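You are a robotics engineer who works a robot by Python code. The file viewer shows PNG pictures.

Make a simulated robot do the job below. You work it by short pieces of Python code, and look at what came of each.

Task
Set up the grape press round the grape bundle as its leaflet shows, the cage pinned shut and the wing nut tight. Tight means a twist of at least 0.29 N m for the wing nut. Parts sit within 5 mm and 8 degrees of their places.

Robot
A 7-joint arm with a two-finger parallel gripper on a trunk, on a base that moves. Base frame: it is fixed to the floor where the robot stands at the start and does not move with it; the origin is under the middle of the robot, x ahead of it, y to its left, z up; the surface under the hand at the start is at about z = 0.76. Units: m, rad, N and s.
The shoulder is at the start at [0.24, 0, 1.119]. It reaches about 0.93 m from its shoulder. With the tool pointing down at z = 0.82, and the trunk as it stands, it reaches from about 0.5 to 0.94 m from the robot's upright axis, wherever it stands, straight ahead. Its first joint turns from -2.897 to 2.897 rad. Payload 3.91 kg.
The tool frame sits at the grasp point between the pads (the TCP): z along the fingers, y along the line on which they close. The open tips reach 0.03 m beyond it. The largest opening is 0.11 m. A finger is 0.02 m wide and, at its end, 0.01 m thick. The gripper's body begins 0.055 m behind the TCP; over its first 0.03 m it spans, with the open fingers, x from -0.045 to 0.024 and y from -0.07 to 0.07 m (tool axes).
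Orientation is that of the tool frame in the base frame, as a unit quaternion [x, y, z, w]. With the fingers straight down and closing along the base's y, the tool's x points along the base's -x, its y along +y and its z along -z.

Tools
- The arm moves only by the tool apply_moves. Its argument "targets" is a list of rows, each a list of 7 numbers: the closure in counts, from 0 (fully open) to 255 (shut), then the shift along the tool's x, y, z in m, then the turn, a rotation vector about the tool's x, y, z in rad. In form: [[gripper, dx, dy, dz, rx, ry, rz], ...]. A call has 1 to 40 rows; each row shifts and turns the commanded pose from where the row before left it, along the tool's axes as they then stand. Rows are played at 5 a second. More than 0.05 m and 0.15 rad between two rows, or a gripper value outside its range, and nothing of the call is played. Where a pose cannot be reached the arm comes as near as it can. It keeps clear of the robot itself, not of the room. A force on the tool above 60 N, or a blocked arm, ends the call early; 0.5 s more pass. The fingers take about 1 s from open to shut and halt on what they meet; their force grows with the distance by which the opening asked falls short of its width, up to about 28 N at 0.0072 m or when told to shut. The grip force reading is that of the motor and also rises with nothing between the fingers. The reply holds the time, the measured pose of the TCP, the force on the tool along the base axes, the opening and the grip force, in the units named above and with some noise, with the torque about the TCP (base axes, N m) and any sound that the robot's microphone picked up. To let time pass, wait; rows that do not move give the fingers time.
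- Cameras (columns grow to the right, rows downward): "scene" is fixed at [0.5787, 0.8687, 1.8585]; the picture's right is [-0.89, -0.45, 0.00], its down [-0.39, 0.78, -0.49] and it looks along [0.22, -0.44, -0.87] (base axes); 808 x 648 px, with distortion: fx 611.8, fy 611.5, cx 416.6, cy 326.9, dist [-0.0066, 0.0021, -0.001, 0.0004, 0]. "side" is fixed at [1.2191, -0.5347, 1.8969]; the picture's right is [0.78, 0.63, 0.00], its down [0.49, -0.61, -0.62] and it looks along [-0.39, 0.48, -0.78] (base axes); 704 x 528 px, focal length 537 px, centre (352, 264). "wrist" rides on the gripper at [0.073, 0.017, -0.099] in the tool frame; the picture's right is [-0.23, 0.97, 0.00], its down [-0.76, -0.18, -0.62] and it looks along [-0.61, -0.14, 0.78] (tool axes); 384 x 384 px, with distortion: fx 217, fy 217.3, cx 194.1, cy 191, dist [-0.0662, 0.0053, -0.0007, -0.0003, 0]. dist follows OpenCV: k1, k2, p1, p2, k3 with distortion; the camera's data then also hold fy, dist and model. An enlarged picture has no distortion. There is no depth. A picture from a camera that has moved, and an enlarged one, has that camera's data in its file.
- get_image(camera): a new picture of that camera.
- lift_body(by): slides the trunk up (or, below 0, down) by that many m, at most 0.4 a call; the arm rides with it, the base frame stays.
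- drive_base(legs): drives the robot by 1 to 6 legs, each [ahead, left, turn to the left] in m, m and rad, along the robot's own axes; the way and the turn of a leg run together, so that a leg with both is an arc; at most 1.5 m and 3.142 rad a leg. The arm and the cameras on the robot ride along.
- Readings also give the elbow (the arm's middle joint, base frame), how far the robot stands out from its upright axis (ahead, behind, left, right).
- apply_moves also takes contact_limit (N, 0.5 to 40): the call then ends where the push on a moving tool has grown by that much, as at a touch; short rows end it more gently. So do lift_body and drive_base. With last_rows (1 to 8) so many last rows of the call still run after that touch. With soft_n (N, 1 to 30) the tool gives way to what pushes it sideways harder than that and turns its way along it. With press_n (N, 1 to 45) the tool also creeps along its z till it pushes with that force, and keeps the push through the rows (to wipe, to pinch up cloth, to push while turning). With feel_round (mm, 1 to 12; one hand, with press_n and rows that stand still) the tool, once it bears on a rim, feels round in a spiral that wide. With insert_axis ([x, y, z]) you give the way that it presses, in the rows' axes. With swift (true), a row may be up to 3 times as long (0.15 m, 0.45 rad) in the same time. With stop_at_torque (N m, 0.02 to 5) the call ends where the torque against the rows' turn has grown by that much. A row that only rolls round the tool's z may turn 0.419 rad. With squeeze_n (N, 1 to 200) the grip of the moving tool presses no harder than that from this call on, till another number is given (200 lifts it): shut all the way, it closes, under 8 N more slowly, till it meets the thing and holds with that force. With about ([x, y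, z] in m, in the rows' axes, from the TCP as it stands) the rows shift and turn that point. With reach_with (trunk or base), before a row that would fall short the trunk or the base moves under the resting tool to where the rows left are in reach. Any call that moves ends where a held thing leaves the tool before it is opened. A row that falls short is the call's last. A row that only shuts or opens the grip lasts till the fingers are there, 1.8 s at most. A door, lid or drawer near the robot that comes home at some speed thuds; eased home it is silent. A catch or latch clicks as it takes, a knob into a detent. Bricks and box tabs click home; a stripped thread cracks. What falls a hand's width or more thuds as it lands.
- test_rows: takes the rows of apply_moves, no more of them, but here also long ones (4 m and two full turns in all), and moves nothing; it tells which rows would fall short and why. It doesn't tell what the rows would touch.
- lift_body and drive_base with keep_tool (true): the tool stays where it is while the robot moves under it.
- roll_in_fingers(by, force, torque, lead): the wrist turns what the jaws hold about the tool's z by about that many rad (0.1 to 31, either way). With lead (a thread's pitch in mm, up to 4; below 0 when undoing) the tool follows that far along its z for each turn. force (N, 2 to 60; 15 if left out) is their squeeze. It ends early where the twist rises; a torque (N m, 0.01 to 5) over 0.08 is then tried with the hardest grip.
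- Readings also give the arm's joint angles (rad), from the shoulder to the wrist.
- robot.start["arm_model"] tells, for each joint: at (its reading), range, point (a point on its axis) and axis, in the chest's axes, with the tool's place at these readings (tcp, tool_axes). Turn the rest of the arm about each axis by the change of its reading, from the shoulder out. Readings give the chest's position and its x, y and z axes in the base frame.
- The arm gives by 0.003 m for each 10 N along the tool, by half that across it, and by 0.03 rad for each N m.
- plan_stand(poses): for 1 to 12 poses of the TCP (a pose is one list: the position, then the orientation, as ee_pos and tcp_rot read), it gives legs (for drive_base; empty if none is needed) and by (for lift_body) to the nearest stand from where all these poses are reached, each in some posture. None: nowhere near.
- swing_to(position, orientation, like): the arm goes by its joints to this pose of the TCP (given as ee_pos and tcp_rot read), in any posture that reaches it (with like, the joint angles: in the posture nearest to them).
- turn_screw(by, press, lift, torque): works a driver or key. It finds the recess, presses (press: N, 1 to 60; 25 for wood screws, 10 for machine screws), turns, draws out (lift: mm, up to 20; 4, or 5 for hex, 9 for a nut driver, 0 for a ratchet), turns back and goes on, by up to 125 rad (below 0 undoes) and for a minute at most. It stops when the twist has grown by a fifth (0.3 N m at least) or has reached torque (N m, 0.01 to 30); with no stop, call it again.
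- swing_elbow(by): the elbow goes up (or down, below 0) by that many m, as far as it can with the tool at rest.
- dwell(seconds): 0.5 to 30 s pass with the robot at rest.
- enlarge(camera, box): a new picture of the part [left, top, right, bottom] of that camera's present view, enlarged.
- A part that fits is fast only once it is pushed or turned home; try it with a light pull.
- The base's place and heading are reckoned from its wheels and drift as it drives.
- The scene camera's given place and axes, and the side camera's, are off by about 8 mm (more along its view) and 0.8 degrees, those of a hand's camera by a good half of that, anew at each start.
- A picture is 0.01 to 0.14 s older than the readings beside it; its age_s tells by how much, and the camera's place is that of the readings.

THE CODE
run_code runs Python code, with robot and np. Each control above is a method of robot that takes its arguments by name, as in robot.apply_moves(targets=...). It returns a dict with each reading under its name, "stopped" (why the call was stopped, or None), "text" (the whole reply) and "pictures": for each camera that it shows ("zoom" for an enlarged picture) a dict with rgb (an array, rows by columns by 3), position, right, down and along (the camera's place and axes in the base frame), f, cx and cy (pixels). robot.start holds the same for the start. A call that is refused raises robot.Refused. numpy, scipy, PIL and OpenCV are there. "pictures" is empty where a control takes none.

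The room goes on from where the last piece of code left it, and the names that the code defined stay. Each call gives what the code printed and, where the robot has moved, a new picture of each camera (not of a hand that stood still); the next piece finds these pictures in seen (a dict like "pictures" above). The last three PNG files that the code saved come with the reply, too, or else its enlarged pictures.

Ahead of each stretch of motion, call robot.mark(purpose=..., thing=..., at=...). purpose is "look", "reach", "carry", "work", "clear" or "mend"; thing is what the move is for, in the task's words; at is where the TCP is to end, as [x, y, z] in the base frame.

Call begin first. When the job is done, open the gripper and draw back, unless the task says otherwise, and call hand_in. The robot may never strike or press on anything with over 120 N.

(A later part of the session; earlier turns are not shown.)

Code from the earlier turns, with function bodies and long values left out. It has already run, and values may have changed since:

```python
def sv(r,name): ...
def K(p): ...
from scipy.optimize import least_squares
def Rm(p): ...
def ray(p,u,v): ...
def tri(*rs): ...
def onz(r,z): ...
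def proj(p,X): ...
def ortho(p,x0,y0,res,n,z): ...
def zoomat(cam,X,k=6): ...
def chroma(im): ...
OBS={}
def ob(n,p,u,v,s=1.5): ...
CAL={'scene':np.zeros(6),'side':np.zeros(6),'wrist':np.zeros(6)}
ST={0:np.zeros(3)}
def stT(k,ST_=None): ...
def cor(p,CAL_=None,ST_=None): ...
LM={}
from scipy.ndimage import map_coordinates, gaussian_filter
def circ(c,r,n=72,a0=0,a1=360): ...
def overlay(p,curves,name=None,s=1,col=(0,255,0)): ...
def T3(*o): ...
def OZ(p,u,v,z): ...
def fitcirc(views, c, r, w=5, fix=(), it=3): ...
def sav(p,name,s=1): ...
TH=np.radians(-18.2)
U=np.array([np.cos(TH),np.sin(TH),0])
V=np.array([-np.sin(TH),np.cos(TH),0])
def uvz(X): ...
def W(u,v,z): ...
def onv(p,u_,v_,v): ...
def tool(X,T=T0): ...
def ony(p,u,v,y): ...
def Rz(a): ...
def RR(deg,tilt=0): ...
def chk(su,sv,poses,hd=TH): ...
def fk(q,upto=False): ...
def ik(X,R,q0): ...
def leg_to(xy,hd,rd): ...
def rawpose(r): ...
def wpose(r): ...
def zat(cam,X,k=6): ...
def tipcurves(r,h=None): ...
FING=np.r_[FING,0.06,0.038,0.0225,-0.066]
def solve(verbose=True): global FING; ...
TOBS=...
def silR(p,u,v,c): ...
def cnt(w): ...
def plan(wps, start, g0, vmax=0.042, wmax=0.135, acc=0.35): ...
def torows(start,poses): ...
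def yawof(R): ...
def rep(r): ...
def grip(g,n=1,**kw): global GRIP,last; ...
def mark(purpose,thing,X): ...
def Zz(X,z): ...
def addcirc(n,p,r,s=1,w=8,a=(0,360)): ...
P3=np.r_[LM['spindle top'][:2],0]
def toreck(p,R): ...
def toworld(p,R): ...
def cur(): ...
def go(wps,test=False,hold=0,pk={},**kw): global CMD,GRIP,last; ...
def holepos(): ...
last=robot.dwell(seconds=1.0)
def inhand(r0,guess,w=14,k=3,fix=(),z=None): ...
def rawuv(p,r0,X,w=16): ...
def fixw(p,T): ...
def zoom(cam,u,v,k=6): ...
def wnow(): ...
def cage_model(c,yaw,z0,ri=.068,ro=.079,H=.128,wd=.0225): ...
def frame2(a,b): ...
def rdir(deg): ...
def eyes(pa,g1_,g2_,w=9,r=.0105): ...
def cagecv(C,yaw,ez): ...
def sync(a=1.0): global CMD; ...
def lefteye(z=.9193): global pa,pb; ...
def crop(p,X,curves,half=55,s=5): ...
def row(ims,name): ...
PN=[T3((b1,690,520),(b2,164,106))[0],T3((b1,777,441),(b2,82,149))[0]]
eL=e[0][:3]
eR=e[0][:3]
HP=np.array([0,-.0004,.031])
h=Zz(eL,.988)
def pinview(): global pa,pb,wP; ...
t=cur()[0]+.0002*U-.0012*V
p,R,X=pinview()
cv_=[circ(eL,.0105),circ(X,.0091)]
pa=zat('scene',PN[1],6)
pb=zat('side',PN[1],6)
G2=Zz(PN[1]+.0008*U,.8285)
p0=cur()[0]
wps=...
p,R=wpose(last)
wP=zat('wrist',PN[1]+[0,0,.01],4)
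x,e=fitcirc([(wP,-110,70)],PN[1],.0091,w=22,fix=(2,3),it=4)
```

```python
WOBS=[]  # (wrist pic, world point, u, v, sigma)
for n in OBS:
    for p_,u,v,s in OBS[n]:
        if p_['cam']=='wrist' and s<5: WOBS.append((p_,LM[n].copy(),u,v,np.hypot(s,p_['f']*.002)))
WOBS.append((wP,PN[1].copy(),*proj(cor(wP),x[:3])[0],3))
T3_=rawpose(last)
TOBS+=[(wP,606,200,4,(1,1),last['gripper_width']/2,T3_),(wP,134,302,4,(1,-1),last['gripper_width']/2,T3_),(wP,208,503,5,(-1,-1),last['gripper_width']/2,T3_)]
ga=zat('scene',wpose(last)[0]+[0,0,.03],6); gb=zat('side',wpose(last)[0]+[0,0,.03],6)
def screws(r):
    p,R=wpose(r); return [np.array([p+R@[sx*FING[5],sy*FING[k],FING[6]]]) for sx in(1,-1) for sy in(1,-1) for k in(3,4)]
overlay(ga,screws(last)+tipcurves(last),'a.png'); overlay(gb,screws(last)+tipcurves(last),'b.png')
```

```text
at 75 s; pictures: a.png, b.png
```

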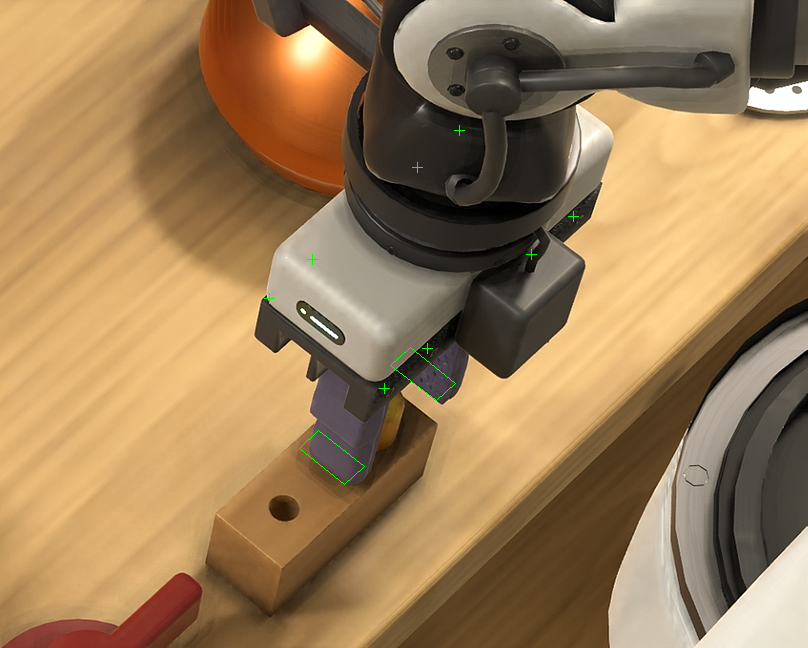

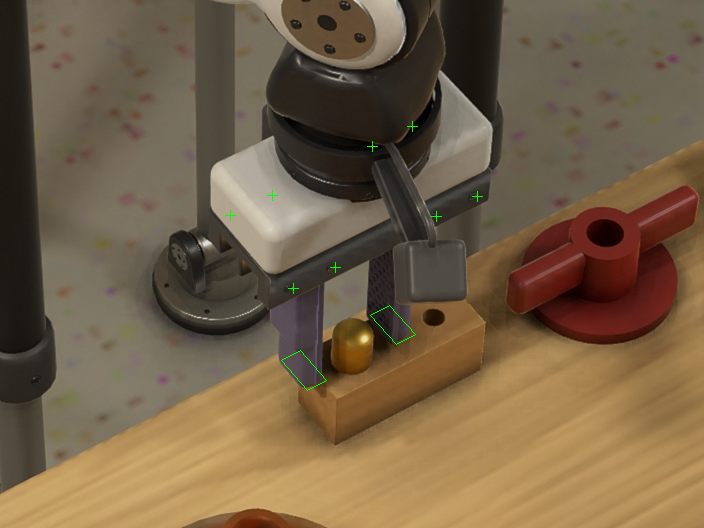

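```python
hw=last['gripper_width']/2
TOBS+=[(ga,444,404,3,(-1,1),hw,T3_),(gb,324,382,3,(1,1),hw,T3_)]
def solve2(sk):
    global FING
    x0=np.r_[CAL['wrist'],FING,np.ravel([ST[k] for k in sk])]
    def un(x):
        C=dict(CAL); C['wrist']=x[:6]; S=dict(ST)
        for i,k in enumerate(sk): S[k]=x[13+3*i:16+3*i]
        return C,x[6:13],S
    def f(x):
        C,F,S=un(x); r=[]
        for p,X,u,v,s in WOBS: r+=list((proj(cor(p,C,S),X)[0]-[u,v])/s)
        for p,u,v,s,(sx,sy),h,T in TOBS:
            x_=np.array([sx*F[5],sy*F[3 if h=='a' else 4],F[6]]) if isinstance(h,str) else np.array([sx*F[1],sy*(h+F[2]),F[0]])
            A,t=stT(T[2] if len(T)>2 else 0,S); r+=list((proj(cor(p,C,S),A@(T[0]+T[1]@x_)+t)[0]-[u,v])/s)
        r+=list(C['wrist']/(np.array([.006,.006,.010,.009,.009,.009])*.55))+list((F[:3]-[.03,.01,0])/[.004,.001,.0005])
        return np.array(r)
    s=least_squares(f,x0,x_scale=.01,loss='soft_l1',f_scale=2); C,FING,S=un(s.x); CAL.update(C); ST.update(S)
    print('rms',np.sqrt((s.fun**2).mean()),abs(s.fun).max(),CAL['wrist'],ST,FING)
solve2([1])
p,R=wpose(last); x,e=fitcirc([(wP,-110,70)],PN[1],.0091,w=22,fix=(2,3),it=4); print(uvz(p),uvz(x[:3]),e,'in tool',R.T@(x[:3]-p))
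```

```text
rms 9.99191851686794 75.90229177761492 [ 0.0001 -0.0007  0.0072  0.001   0.0012 -0.0017] {0: array([0., 0., 0.]), 1: array([ 0.0028,  0.0065, -0.0007])} [ 0.0262  0.0099  0.0007  0.0461  0.0253  0.0234 -0.0674]
[-0.3318 -0.0656  0.8294] [-0.3294 -0.063   0.7957] 0.3 in tool [ 0.0025 -0.0025  0.0337]
at 75 s; pictures: none, as the robot has not moved
```

```python
for p_,X,u,v,s in WOBS:
    r=(proj(cor(p_),X)[0]-[u,v])/s
    if abs(r).max()>2: print('W',uvz(X),r,p_['stand'])
for i,(p_,u,v,s,(sx,sy),h,T) in enumerate(TOBS):
    F=FING; x_=np.array([sx*F[5],sy*F[3 if h=='a' else 4],F[6]]) if isinstance(h,str) else np.array([sx*F[1],sy*(h+F[2]),F[0]])
    A,t=stT(T[2] if len(T)>2 else 0); r=(proj(cor(p_),A@(T[0]+T[1]@x_)+t)[0]-[u,v])/s
    if abs(r).max()>2: print(i,p_['cam'],u,v,r)
```

```text
W [-0.3307 -0.0637  0.7957] [2.1198 1.8441] 1
27 wrist 606 200 [-75.9023 -24.6765]
28 wrist 134 302 [-16.7336 -37.7737]
29 wrist 208 503 [-20.7903 -50.3126]
30 scene 444 404 [-2.1166 -1.2255]
at 75 s; pictures: none, as the robot has not moved
```

```python
for i in (27,28,29):
    o=list(TOBS[i]); o[1]/=2; o[2]/=2; o[3]=2; TOBS[i]=tuple(o)
solve2([1])
p,R=wpose(last); x,e=fitcirc([(wP,-110,70)],PN[1],.0091,w=22,fix=(2,3),it=4); print(uvz(p),uvz(x[:3]),e,'in tool',R.T@(x[:3]-p))
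CMD=None; sync()
d=Zz(x[:3]-p,-.0018)-.0008*U
go([dict(p=p+d,R=RR(180),g=cnt(.026),v=.1)])
grip(255)
p,R=wpose(last); wP=zat('wrist',PN[1]+[0,0,.01],4)
x,e=fitcirc([(wP,-100,60)],PN[1],.0091,w=22,fix=(2,3),it=4); HP=R.T@(x[:3]-p); print(uvz(x[:3]),e,'in tool',HP)
overlay(wP,[circ(x[:3]+[0,0,h],.0091) for h in(0,.017)]+tipcurves(last),'b.png',2)
```

```text
rms 0.5906500077315341 2.041007510255876 [ 0.0002 -0.0006  0.0073  0.0012  0.001  -0.0018] {0: array([0., 0., 0.]), 1: array([ 0.0028,  0.0065, -0.0007])} [ 0.0263  0.0099  0.0008  0.0461  0.0253  0.0233 -0.0674]
[-0.3318 -0.0656  0.8294] [-0.3295 -0.063   0.7957] 0.31 in tool [ 0.0024 -0.0024  0.0337]
t 75.5 uvz [-0.3307 -0.0637  0.8286] yaw 179.75 lean(u,v) 0.02 -0.11 F [1.1 0.1 0.2] T [-0.003  0.009  0.01 ] w 0.0252 gf 0.0 stop None
  q [1.861, 1.571, -1.885, 2.457, -1.82, 1.374, 0.632] elbow [-0.63 -0.25  1.11] ["joints allow a turn about the tool's z of: [2.618, -3.665]"]
  err mm [-0.4 -0.7  1. ]
t 76.3 uvz [-0.3307 -0.0635  0.8286] yaw 179.86 lean(u,v) -0.08 -0.24 F [ 0.9 -0.  -0.2] T [-0.    -0.032 -0.02 ] w 0.0162 gf 27.7 stop None
  q [1.855, 1.573, -1.885, 2.457, -1.82, 1.377, 0.637] elbow [-0.63 -0.25  1.11] ['mean force: [0.01, -0.05, 0.1]', "joints allow a turn about the tool's z of: [2.618, -3.665]"]
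[-0.3307 -0.0633  0.7957] 0.31 in tool [ 0.     -0.0004  0.0329]
at 76 s; pictures: scene, wrist, side, b.png
```

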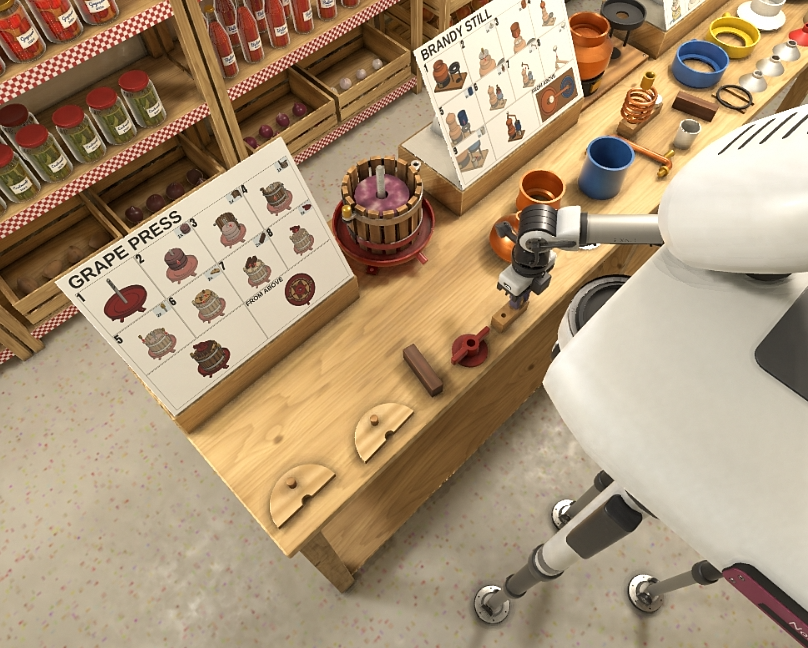

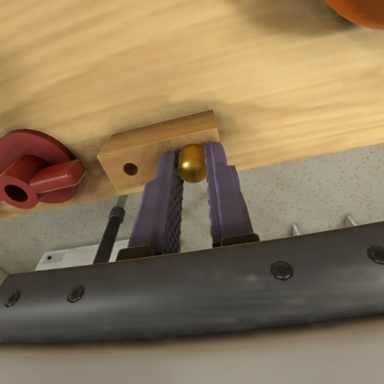

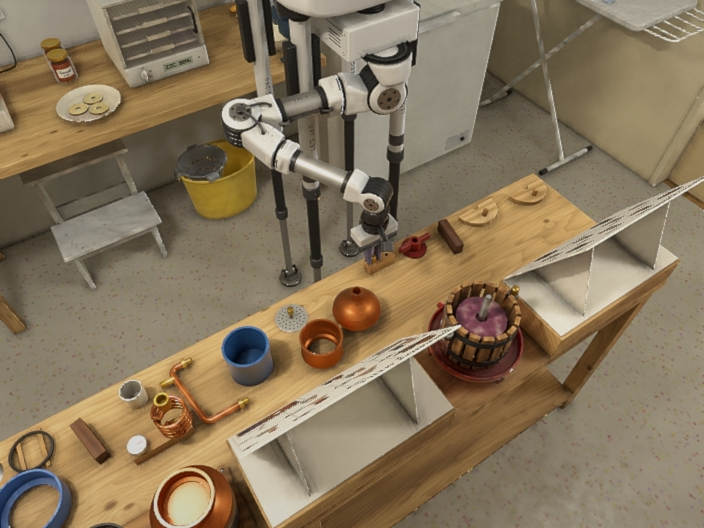

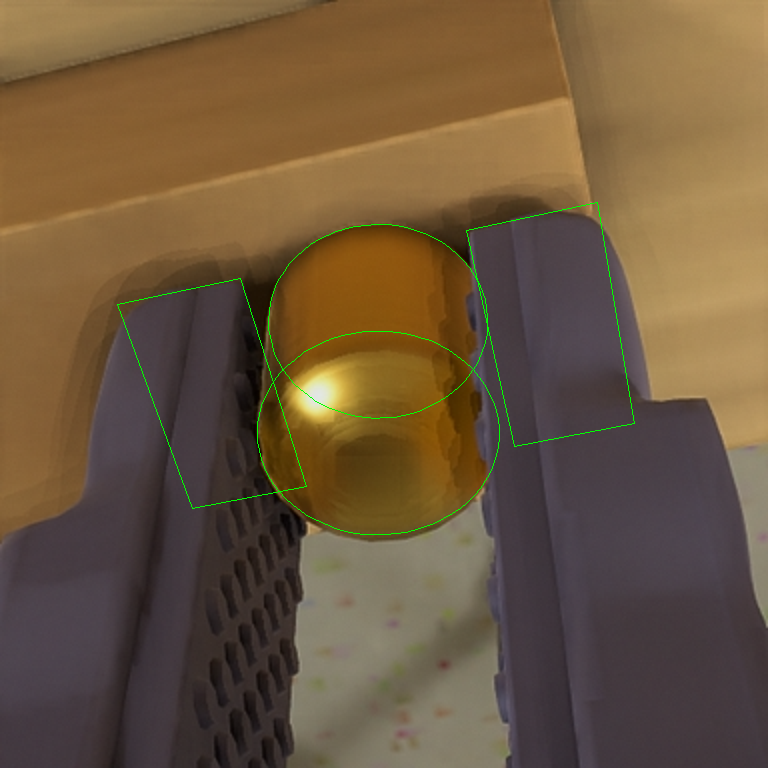

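```python
pa=zat('scene',W(0,0,.92),6); pb=zat('side',W(0,0,.92),6)
e=fitcirc([(pa,0,360),(pb,-110,30)],eR,.0105,w=5,fix=(2,3)); print(uvz(eR),uvz(e[0][:3]),e[1]); eR=e[0][:3]
sync(.5); p0=cur()[0]
h=Zz(eR,.990)
wps=[dict(p=Zz(p0,.895),v=.5,r=.025),dict(p=W(-.13,-.092,1.017),R=RR(-90),r=.06),dict(p=Zz(h,1.014),r=.02),dict(p=h,R=RR(-90),v=.5)]
mark('carry','pin',Zz(eR,.951))
go(wps,hold=1)
p,R,X=pinview()
x,e=fitcirc([(wP,-10,170)],eR,.0105,w=10,fix=(2,3),it=4); print('eye by wrist',uvz(x[:3]),e,'pin',uvz(X))
cv_=[circ(eR,.0105),circ(X,.0091),circ(X-[0,0,.028],.004)]
row([crop(pa,X-[0,0,.015],cv_,90,3),crop(pb,X-[0,0,.015],cv_,90,3)],'a.png'); overlay(wP,cv_,'b.png',2)
```

```text
[-0.0011 -0.0964  0.9179] [-0.0011 -0.0964  0.9179] 0.55
t 80.7 uvz [-0.0021 -0.0958  0.9871] yaw -90.23 lean(u,v) 0.25 -0.04 F [ 0.6  0.3 -0.1] T [0.006 0.013 0.01 ] w 0.0162 gf 28.0 stop None
  q [1.04, 1.696, -1.538, 1.349, -1.459, 1.628, -1.248] elbow [-0.35 -0.19  1.17] ["joints allow a turn about the tool's z of: [4.363, -1.745]"]
  err mm [-1.   0.6 -2.9]
eye by wrist [-0.0009 -0.0962  0.9179] 0.26 pin [-0.0023 -0.0958  0.9542]
at 81 s; pictures: scene, wrist, side, a.png, b.png
```

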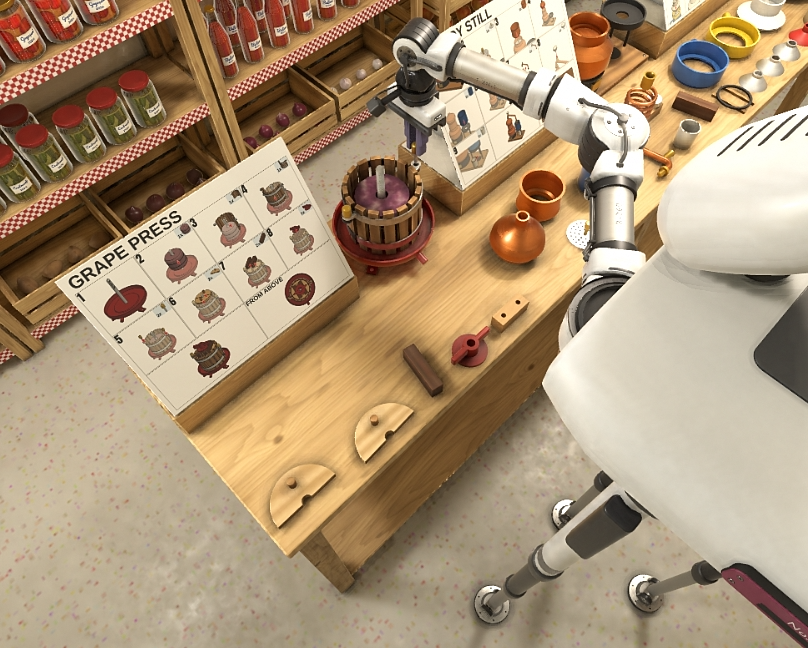

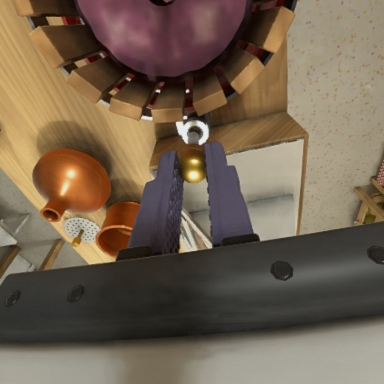

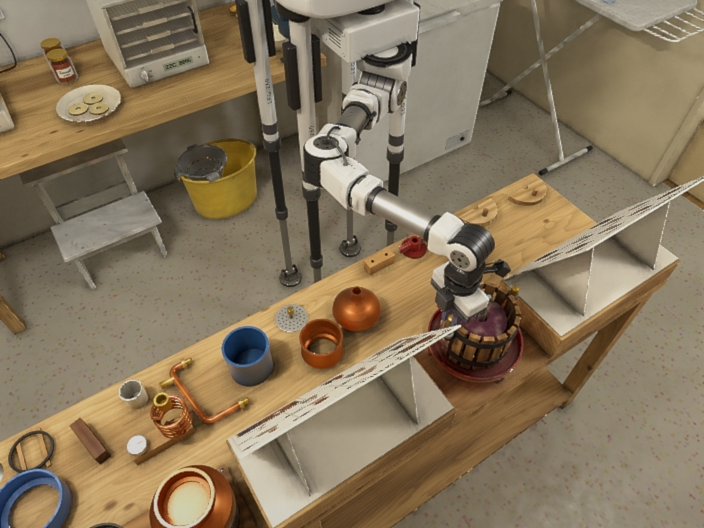

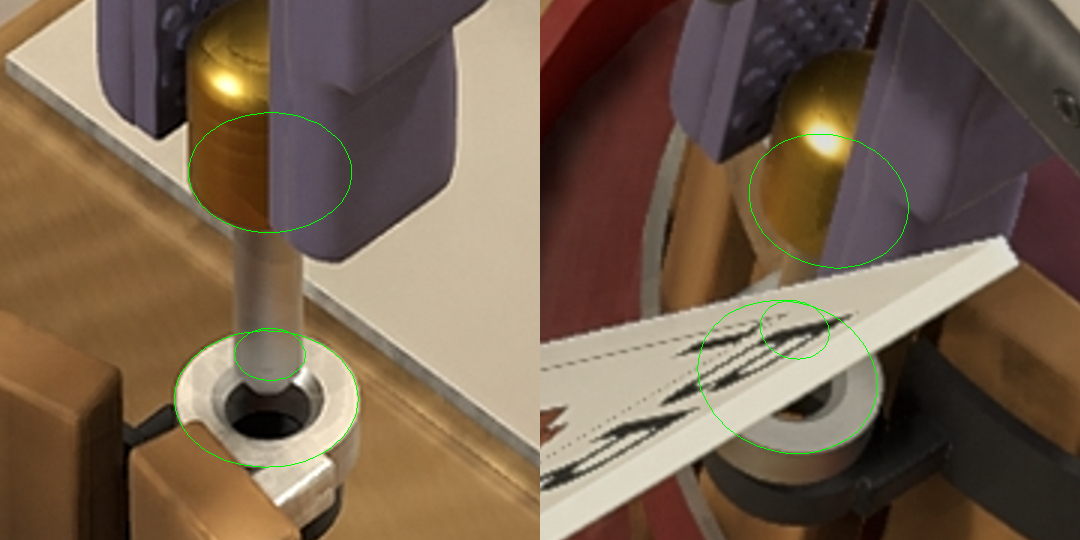

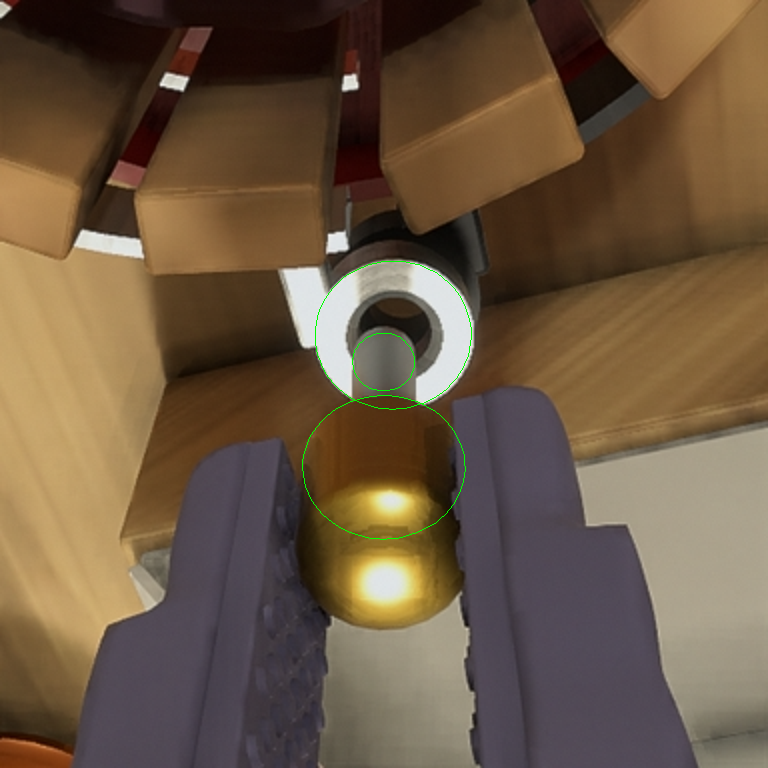

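```python
t=cur()[0]+.0016*U-.0004*V
go([dict(p=Zz(t,.987),r=.001),dict(p=Zz(t,.9505))],contact_limit=6)
p,R,X=pinview()
cv_=[circ(eR,.0105),circ(X,.0091)]
row([crop(pa,X-[0,0,.01],cv_,90,3),crop(pb,X-[0,0,.01],cv_,90,3)],'a.png'); overlay(wP,cv_,'b.png',2)
```

```text
t 83.1 uvz [-0.0006 -0.0958  0.9507] yaw -90.23 lean(u,v) 0.19 -0.13 F [-0.2  1.3 -0.1] T [-0.009  0.028 -0.03 ] w 0.0162 gf 28.4 stop stopped in row 4: the force on the tool changed by as much as was asked; the commanded pose now lies on the row's line, as far along as the tool got
  q [1.038, 1.651, -1.576, 1.353, -1.494, 1.581, -1.244] elbow [-0.35 -0.18  1.15] ["joints allow a turn about the tool's z of: [4.189, -1.745]", "stopped in row 4: the force on the tool changed by as much as was asked; the commanded pose now lies on the row's line, as far along as the tool got"]
  err mm [-1.1  1.   0.2]
at 83 s; pictures: scene, wrist, side, a.png, b.png
```

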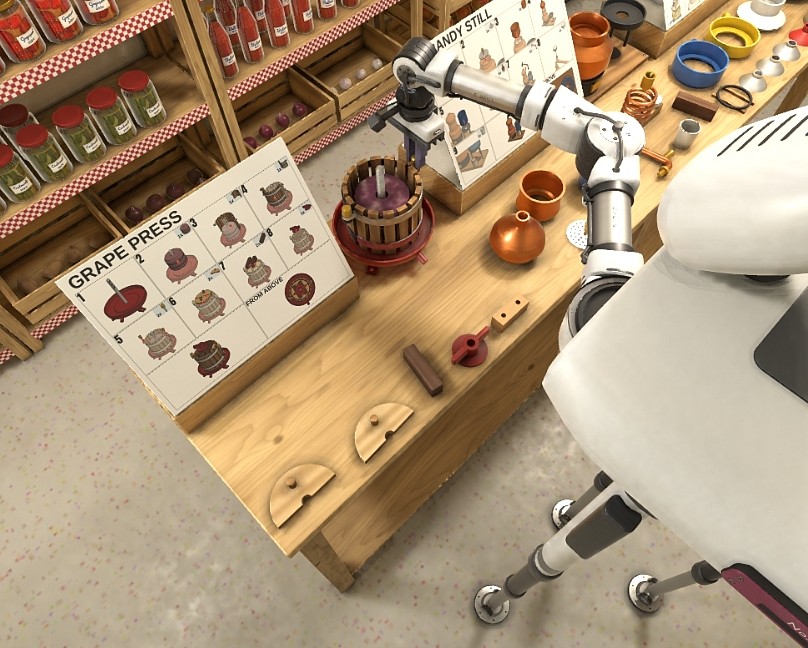

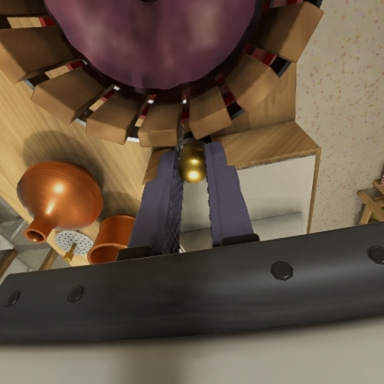

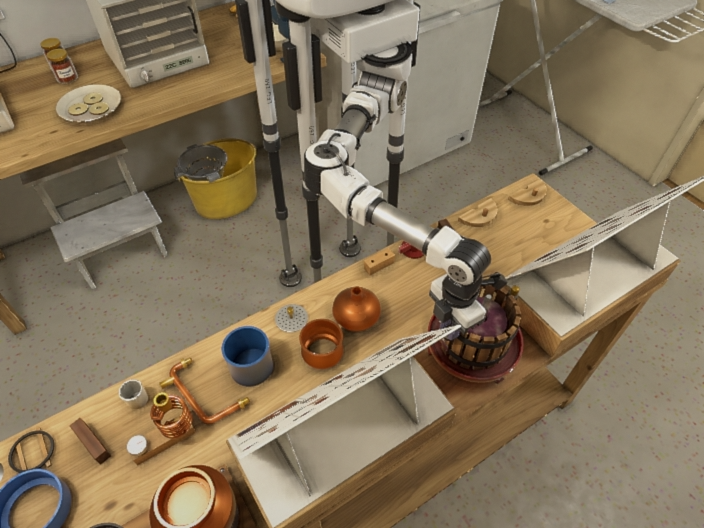

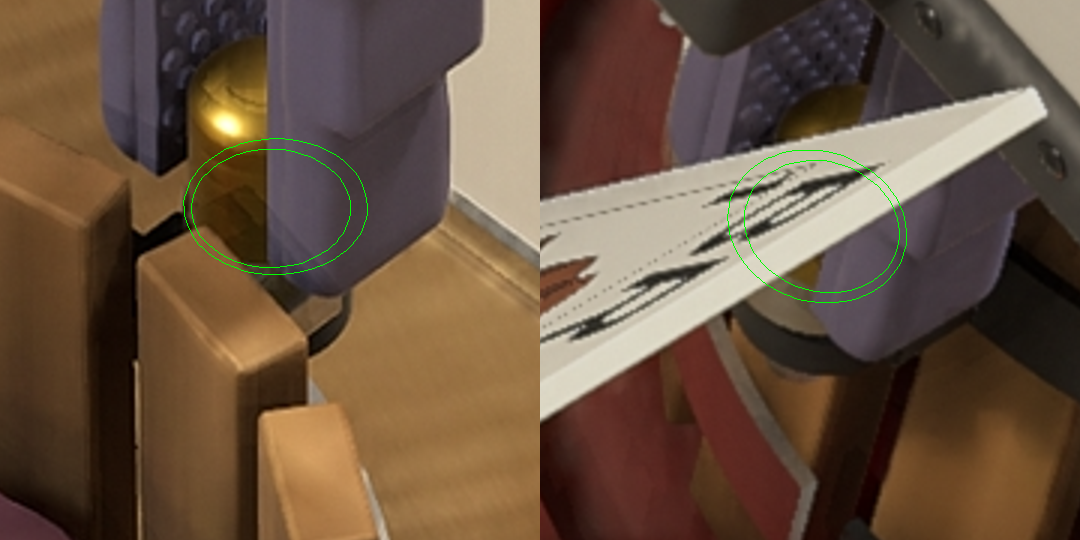

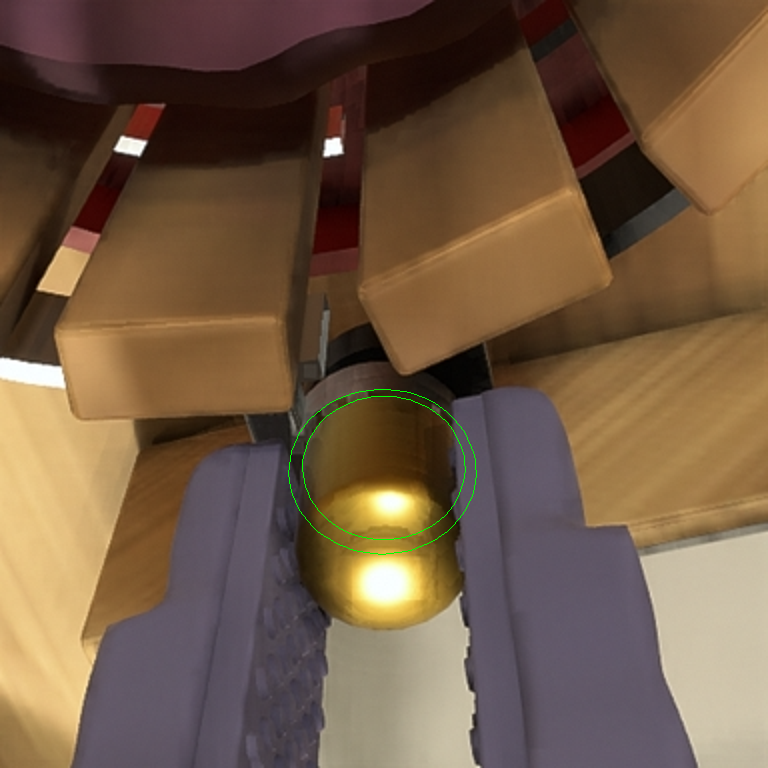

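```python
def fitmodel(model,x,views,free,w=5,it=4):
    # model(x)-> list of polylines; views: (pic, indices of the polylines that it sees)
    x=np.array(x,float)
    for k in range(it):
        E=[]
        for p,idx in views:
            q=cor(p); im=gaussian_filter(p['rgb'].astype(float),(0.8,0.8,0)); M=model(x)
            for i in idx:
                A=proj(q,M[i]); t=np.gradient(A,axis=0); t/=np.linalg.norm(t,axis=1)[:,None]; n=np.c_[t[:,1],-t[:,0]]
                ww=w if k<2 else max(2.5,w/2); s=np.arange(-ww,ww+.01,.25); Pp=A[:,None]+n[:,None]*s[None,:,None]-.5
                v=np.stack([map_coordinates(im[...,j],[Pp[...,1],Pp[...,0]],order=1,mode='nearest') for j in range(3)],-1)
                g=np.linalg.norm(np.gradient(v,axis=1),axis=2); E.append((q,i,A+n*s[g.argmax(1)][:,None],n))
        x1=x.copy()
        def f(y):
            xx=x1.copy(); xx[free]=y; M=model(xx)
            return np.concatenate([((proj(q,M[i])-e)*n).sum(1) for q,i,e,n in E])
        s_=least_squares(f,x[free],x_scale='jac',loss='cauchy',f_scale=.7); x[free]=s_.x
    return x,round(float(np.median(abs(s_.fun))),2)
def seg(a,b,n=25): return np.linspace(a,b,n)
def plate(x):
    u,v,z,yaw,R,gap,kd,kz,kr,nr=x; c=W(u,v,z); e=rdir(yaw); t=rdir(yaw+90); a=np.degrees(TH)+yaw
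    return [circ(c,R,70,a-87,a+87),seg(c+gap*e+.013*t,c+gap*e+(R-.003)*t),seg(c+gap*e-.013*t,c+gap*e-(R-.003)*t),circ(c+kd*e+[0,0,kz],kr,30),circ(c,nr,20,a-70,a+70)]
PL=[]; ims=[]
for c0,yaw in((np.array([.8018,.5555,.776]),3),(np.array([.876,.7235,.776]),1)):
    pa=zat('scene',c0+.03*U,6); pb=zat('side',c0+.03*U,6)
    x0=[*uvz(c0),yaw,.0655,.0006,.0385,.0225,.0068,.0105]
    x,e=fitmodel(plate,x0,[(pa,[0,1,2,3]),(pb,[1,2,3])],[0,1,3],w=9)
    x,e=fitmodel(plate,x,[(pa,[0,1,2,3,4]),(pb,[0,1,2,3])],[0,1,2,3,4,5,6,7,8,9],w=3); print(x,e); PL.append(x)
    ims+=[crop(pa,W(*x[:3])+.025*U,plate(x),240,1),crop(pb,W(*x[:3])+.025*U,plate(x),140,2)]
row(ims[:2],'a.png'); row(ims[2:],'b.png')
```

```text
[-0.3514  0.3111  0.7766  3.739   0.0654  0.0014  0.0403  0.0218  0.0071  0.0107] 0.25
[-0.336   0.4945  0.7765  1.1567  0.0654  0.0015  0.0403  0.0219  0.0071  0.0107] 0.25
at 83 s; pictures: a.png, b.png
```

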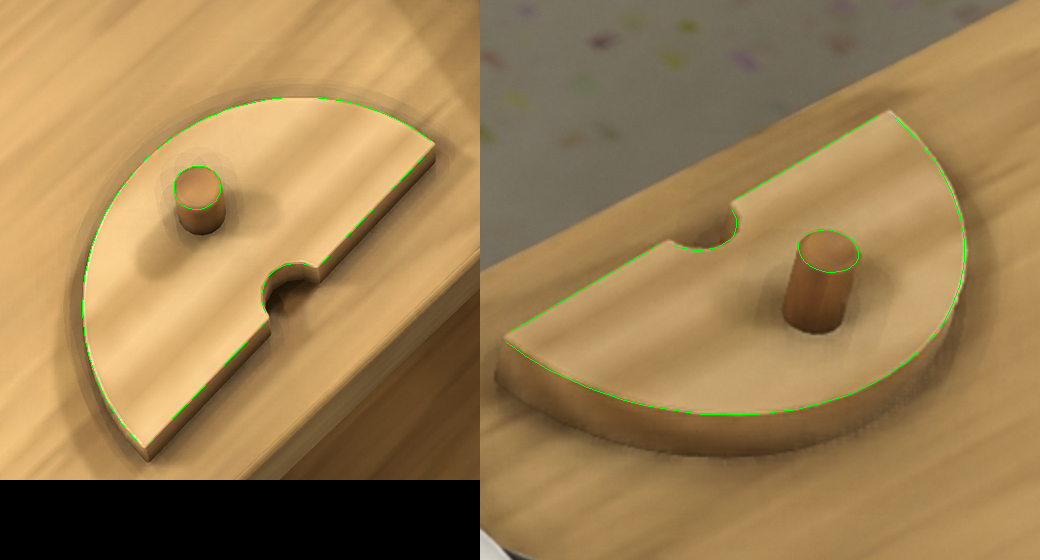

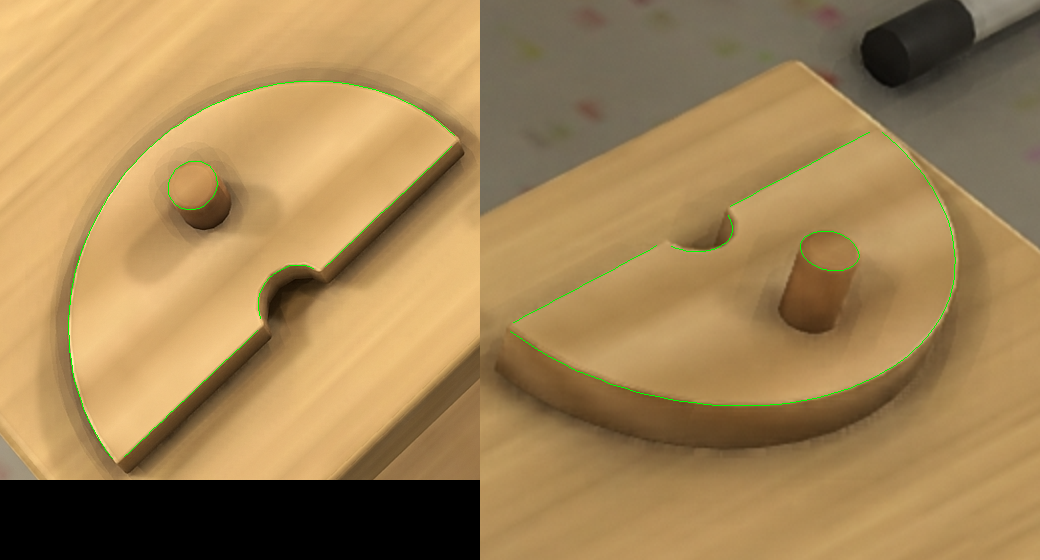

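```python
mark('clear','pin',Zz(eR,1.0))
grip(cnt(.032))
CMD=None; sync()
def knob(x): return W(*x[:3])+x[6]*rdir(x[3])
K1=Zz(knob(PL[0]),.8085); p0=cur()[0]
wps=[dict(p=Zz(p0,1.005),r=.025),dict(p=W(-.16,-.04,1.0),r=.08),dict(p=Zz(K1,.89),R=RR(-90+PL[0][3]),g=cnt(.034),r=.05),dict(p=K1,v=.5)]
rows=go(wps,test=True)
mark('reach','pressing plate',K1)
go(wps,hold=1)
def platewrist(x,idx=[0,3],free=[0,1],w=6,name='a.png'):
    global wP
    wP=wnow(); y,e=fitmodel(plate,x,[(wP,idx)],free,w=w); overlay(wP,plate(y)+tipcurves(last),name,2); return y,e
p,R=wpose(last)
wP=zat('wrist',Zz(K1,.798),4); x,e=fitcirc([(wP,0,360)],Zz(K1,.7984),.007,w=16,fix=(2,3)); print(uvz(x[:3]),e,R.T@(x[:3]-p)); overlay(wP,[circ(x[:3],.007)],'a.png')
pa=zat('scene',W(0,0,.92),6); sav(pa,'b.png')
```

```text
t 83.7 uvz [-0.0006 -0.0958  0.9507] yaw -90.23 lean(u,v) 0.19 -0.13 F [-0.9  0.7 -0.8] T [0. 0. 0.] w 0.0323 gf 0.2 stop None
  q [1.038, 1.651, -1.576, 1.353, -1.494, 1.581, -1.244] elbow [-0.35 -0.18  1.15] ['mean force: [-0.08, 0.26, 0.05]', "joints allow a turn about the tool's z of: [4.189, -1.745]"]
20 every row is in reach
t 88.0 uvz [-0.3127  0.3104  0.8115] yaw -86.13 lean(u,v) -0.22 -0.13 F [ 1.   0.7 -0.5] T [-0.009 -0.003  0.   ] w 0.0331 gf 0.2 stop None
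  q [0.508, 1.559, -1.911, 2.354, -1.819, 1.34, 0.246] elbow [-0.24 -0.04  1.1 ] ["joints allow a turn about the tool's z of: [2.967, -3.316]"]
  err mm [-1.4 -3.4  3. ]
[-0.311   0.3111  0.7984] 1.37 [0.0007 0.0018 0.0131]
at 88 s; pictures: scene, wrist, side, a.png, b.png
```

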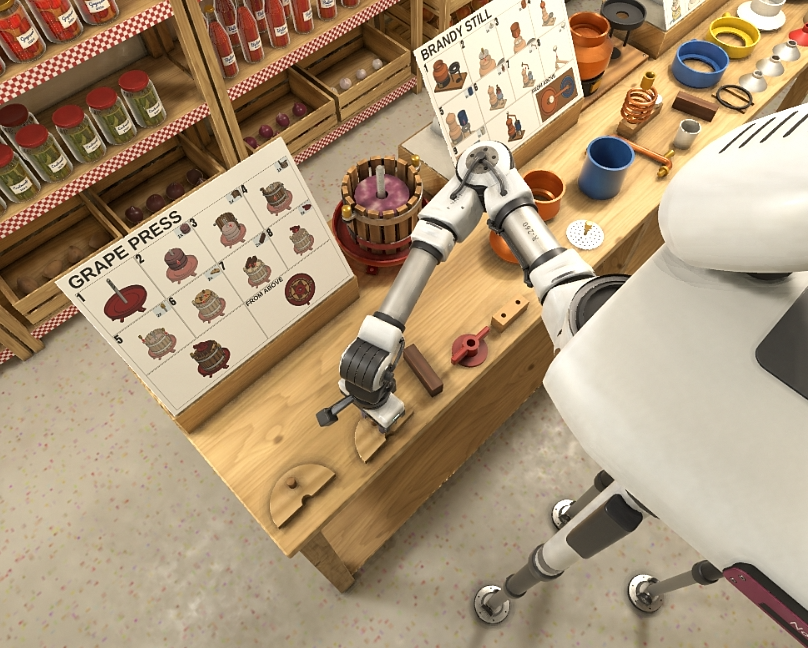

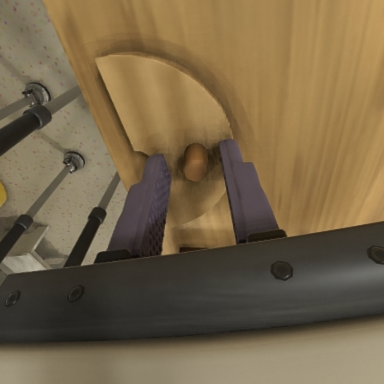

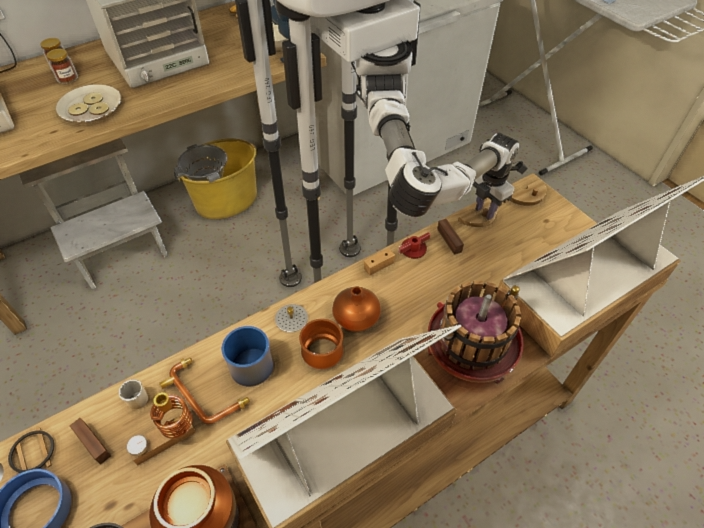

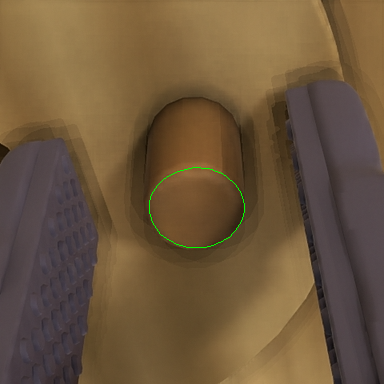

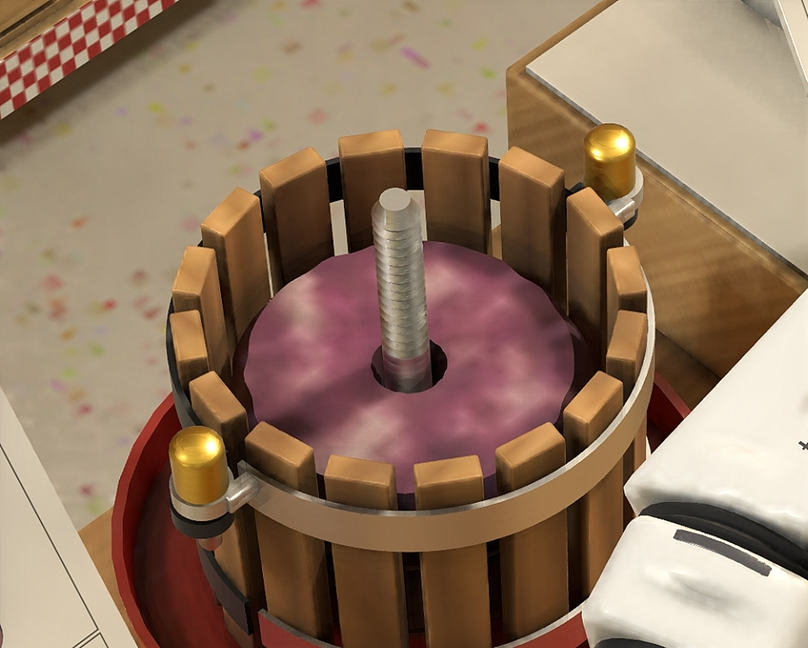

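```python
sync(.8)
go([dict(p=W(-.3113,.312,.8088),g=cnt(.024),v=.1)])
grip(255)
def plate2(x):
    u,v,z,yaw,R,gap=x[:6]; c=W(u,v,z); e=rdir(yaw); t=rdir(yaw+90); a=np.degrees(TH)+yaw
    return plate(x)+[circ(c,R,40,a+25,a+86),circ(c,R,40,a-86,a-25)]
def plate_in_hand(x0):
    global wP
    wP=zat('wrist',W(*x0[:3])+.03*rdir(x0[3])+.02*rdir(x0[3]+90),2)
    x,e=fitmodel(plate2,x0,[(wP,[1,5])],[0,1,3],w=10); overlay(wP,plate2(x),'a.png',2)
    p,R=wpose(last); H=R.T@(W(*x[:3])-p); print(x[:4],e,'in tool',H,'yaw',x[3]-yawof(R)); return H,x[3]-yawof(R)
HPL,YPL=plate_in_hand(PL[0])
pa=zat('scene',W(*PL[0][:3]),6); pb=zat('side',W(*PL[0][:3]),6)
x,e=fitmodel(plate2,PL[0],[(pa,[1,5]),(pb,[2,6])],[0,1,3],w=6); p,R=wpose(last); print(x[:4],e,R.T@(W(*x[:3])-p),x[3]-yawof(R))
row([crop(pa,W(*x[:3])+.025*U,plate2(x),240,1),crop(pb,W(*x[:3])+.025*U,plate2(x),140,2)],'b.png')
```

```text
t 88.8 uvz [-0.3105  0.3123  0.8094] yaw -86.13 lean(u,v) -0.22 -0.13 F [-0.3  0.1 -0.2] T [0.016 0.016 0.02 ] w 0.0243 gf 0.0 stop None
  q [0.504, 1.557, -1.913, 2.347, -1.82, 1.339, 0.243] elbow [-0.23 -0.04  1.11] ["joints allow a turn about the tool's z of: [2.967, -3.316]"]
  err mm [0.8 0.3 0.6]
t 89.6 uvz [-0.3105  0.3123  0.8095] yaw -86.13 lean(u,v) -0.22 -0.13 F [-0.2 -0.1  0.5] T [-0.016 -0.016  0.02 ] w 0.0138 gf 28.2 stop None
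  q [0.504, 1.557, -1.913, 2.349, -1.82, 1.339, 0.244] elbow [-0.24 -0.04  1.11] ['mean force: [0.19, -0.09, 0.26]', "joints allow a turn about the tool's z of: [2.967, -3.316]"]
[-0.3512  0.3104  0.7766  4.0642] 0.28 in tool [ 0.0009 -0.0407  0.0331] yaw 90.19160774078154
[-0.3521  0.3112  0.7766  3.498 ] 0.37 [ 0.0017 -0.0415  0.0331] 89.6253704994497
at 90 s; pictures: scene, wrist, side, a.png, b.png
```

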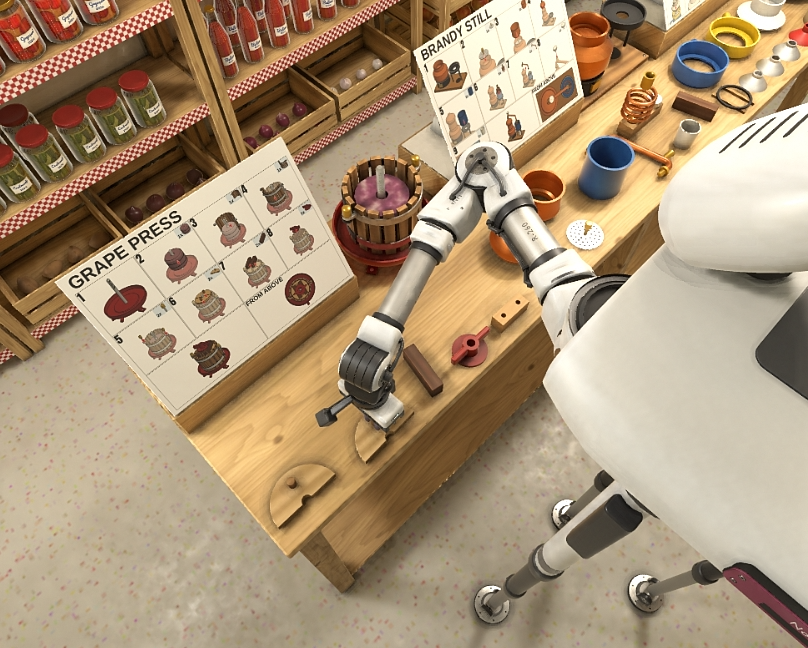

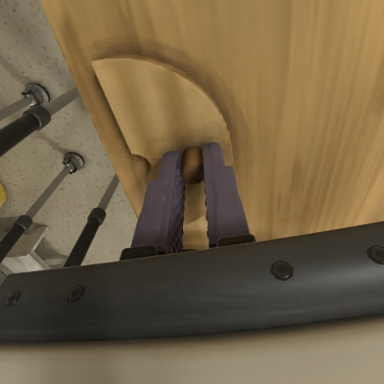

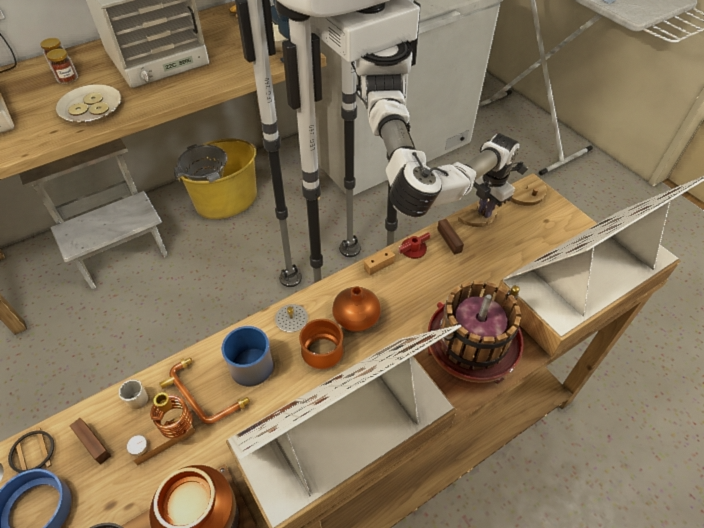

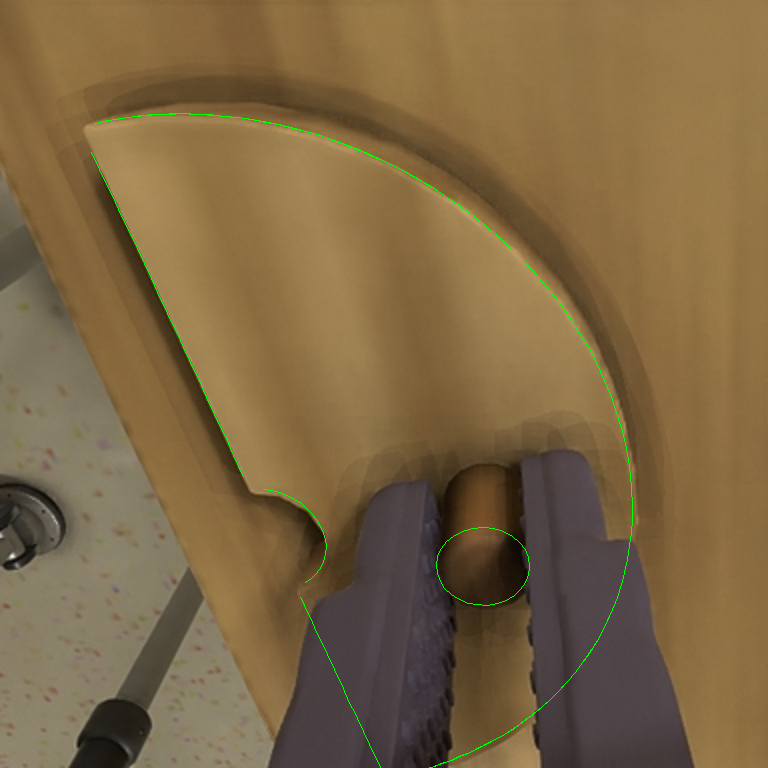

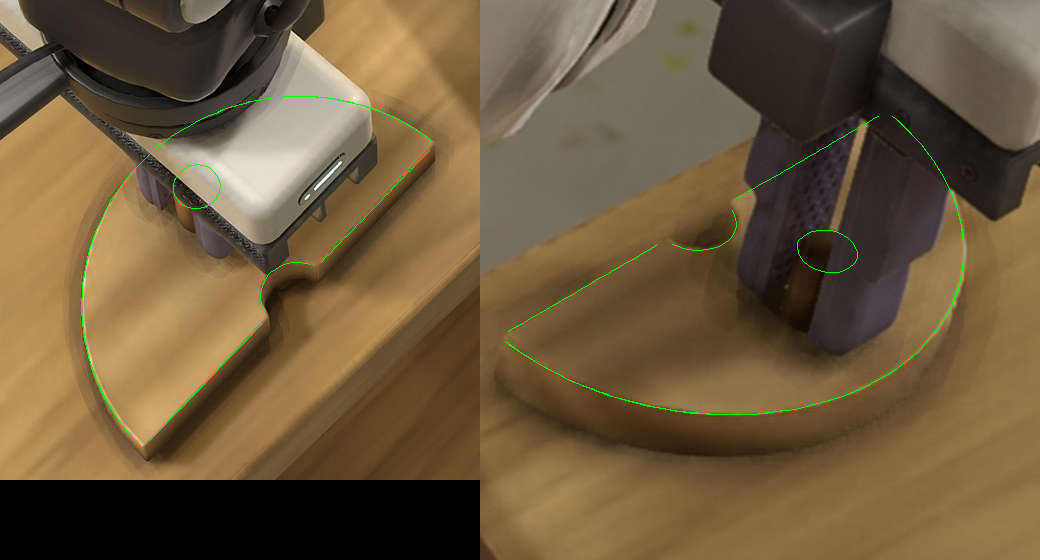

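```python
HPL=np.array([.0011,-.0408,.0331]); YPL=90.0
Rp=RR(-YPL+.2); tp=W(-.0002,-.0008,0)-Zz(Rp@HPL,0); print(uvz(tp))
sync(.5); p0=cur()[0]
wps=[dict(p=Zz(p0,.89),r=.05),dict(p=W(-.17,.03,1.042),R=Rp,r=.08),dict(p=Zz(tp+.005*U,1.044),r=.012),dict(p=Zz(tp+.004*U,1.0),v=.6,r=.008),dict(p=Zz(tp,.985),v=.4)]
mark('carry','pressing plate',Zz(tp,.948))
go(wps,hold=1)
def platecheck():
    global pa,pb
    p,R=wpose(last); C=p+R@HPL; x0=np.r_[uvz(C),yawof(R)+YPL,PL[0][4:]]; print('model',x0[:4])
    pa=zat('scene',C,6); pb=zat('side',C,6)
    return x0
x0=platecheck()
overlay(pa,plate(x0),'a.png'); overlay(pb,plate(x0),'b.png')
wP=zoom('wrist',120,100,2); overlay(wP,plate(x0)+cage_model(W(-.0005,-.001,0),.3,.8022)[::2]+[circ(Zz(P3,x0[2]),.008)],'c.png',2)
```

```text
[ 0.0406 -0.0018  0.    ]
t 93.9 uvz [ 0.0429 -0.0013  0.9853] yaw -89.91 lean(u,v) -0.07 -0.09 F [ 0.7 -0.9 -0.3] T [-0.019 -0.006 -0.01 ] w 0.0138 gf 28.1 stop None
  q [0.822, 1.698, -1.555, 1.25, -1.454, 1.625, -1.134] elbow [-0.3  -0.13  1.17] ["joints allow a turn about the tool's z of: [4.189, -1.745]"]
  err mm [2.3 0.4 0.3]
model [ 0.0021 -0.0004  0.9522  0.091 ]
at 94 s; pictures: scene, wrist, side, a.png, b.png, c.png
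```

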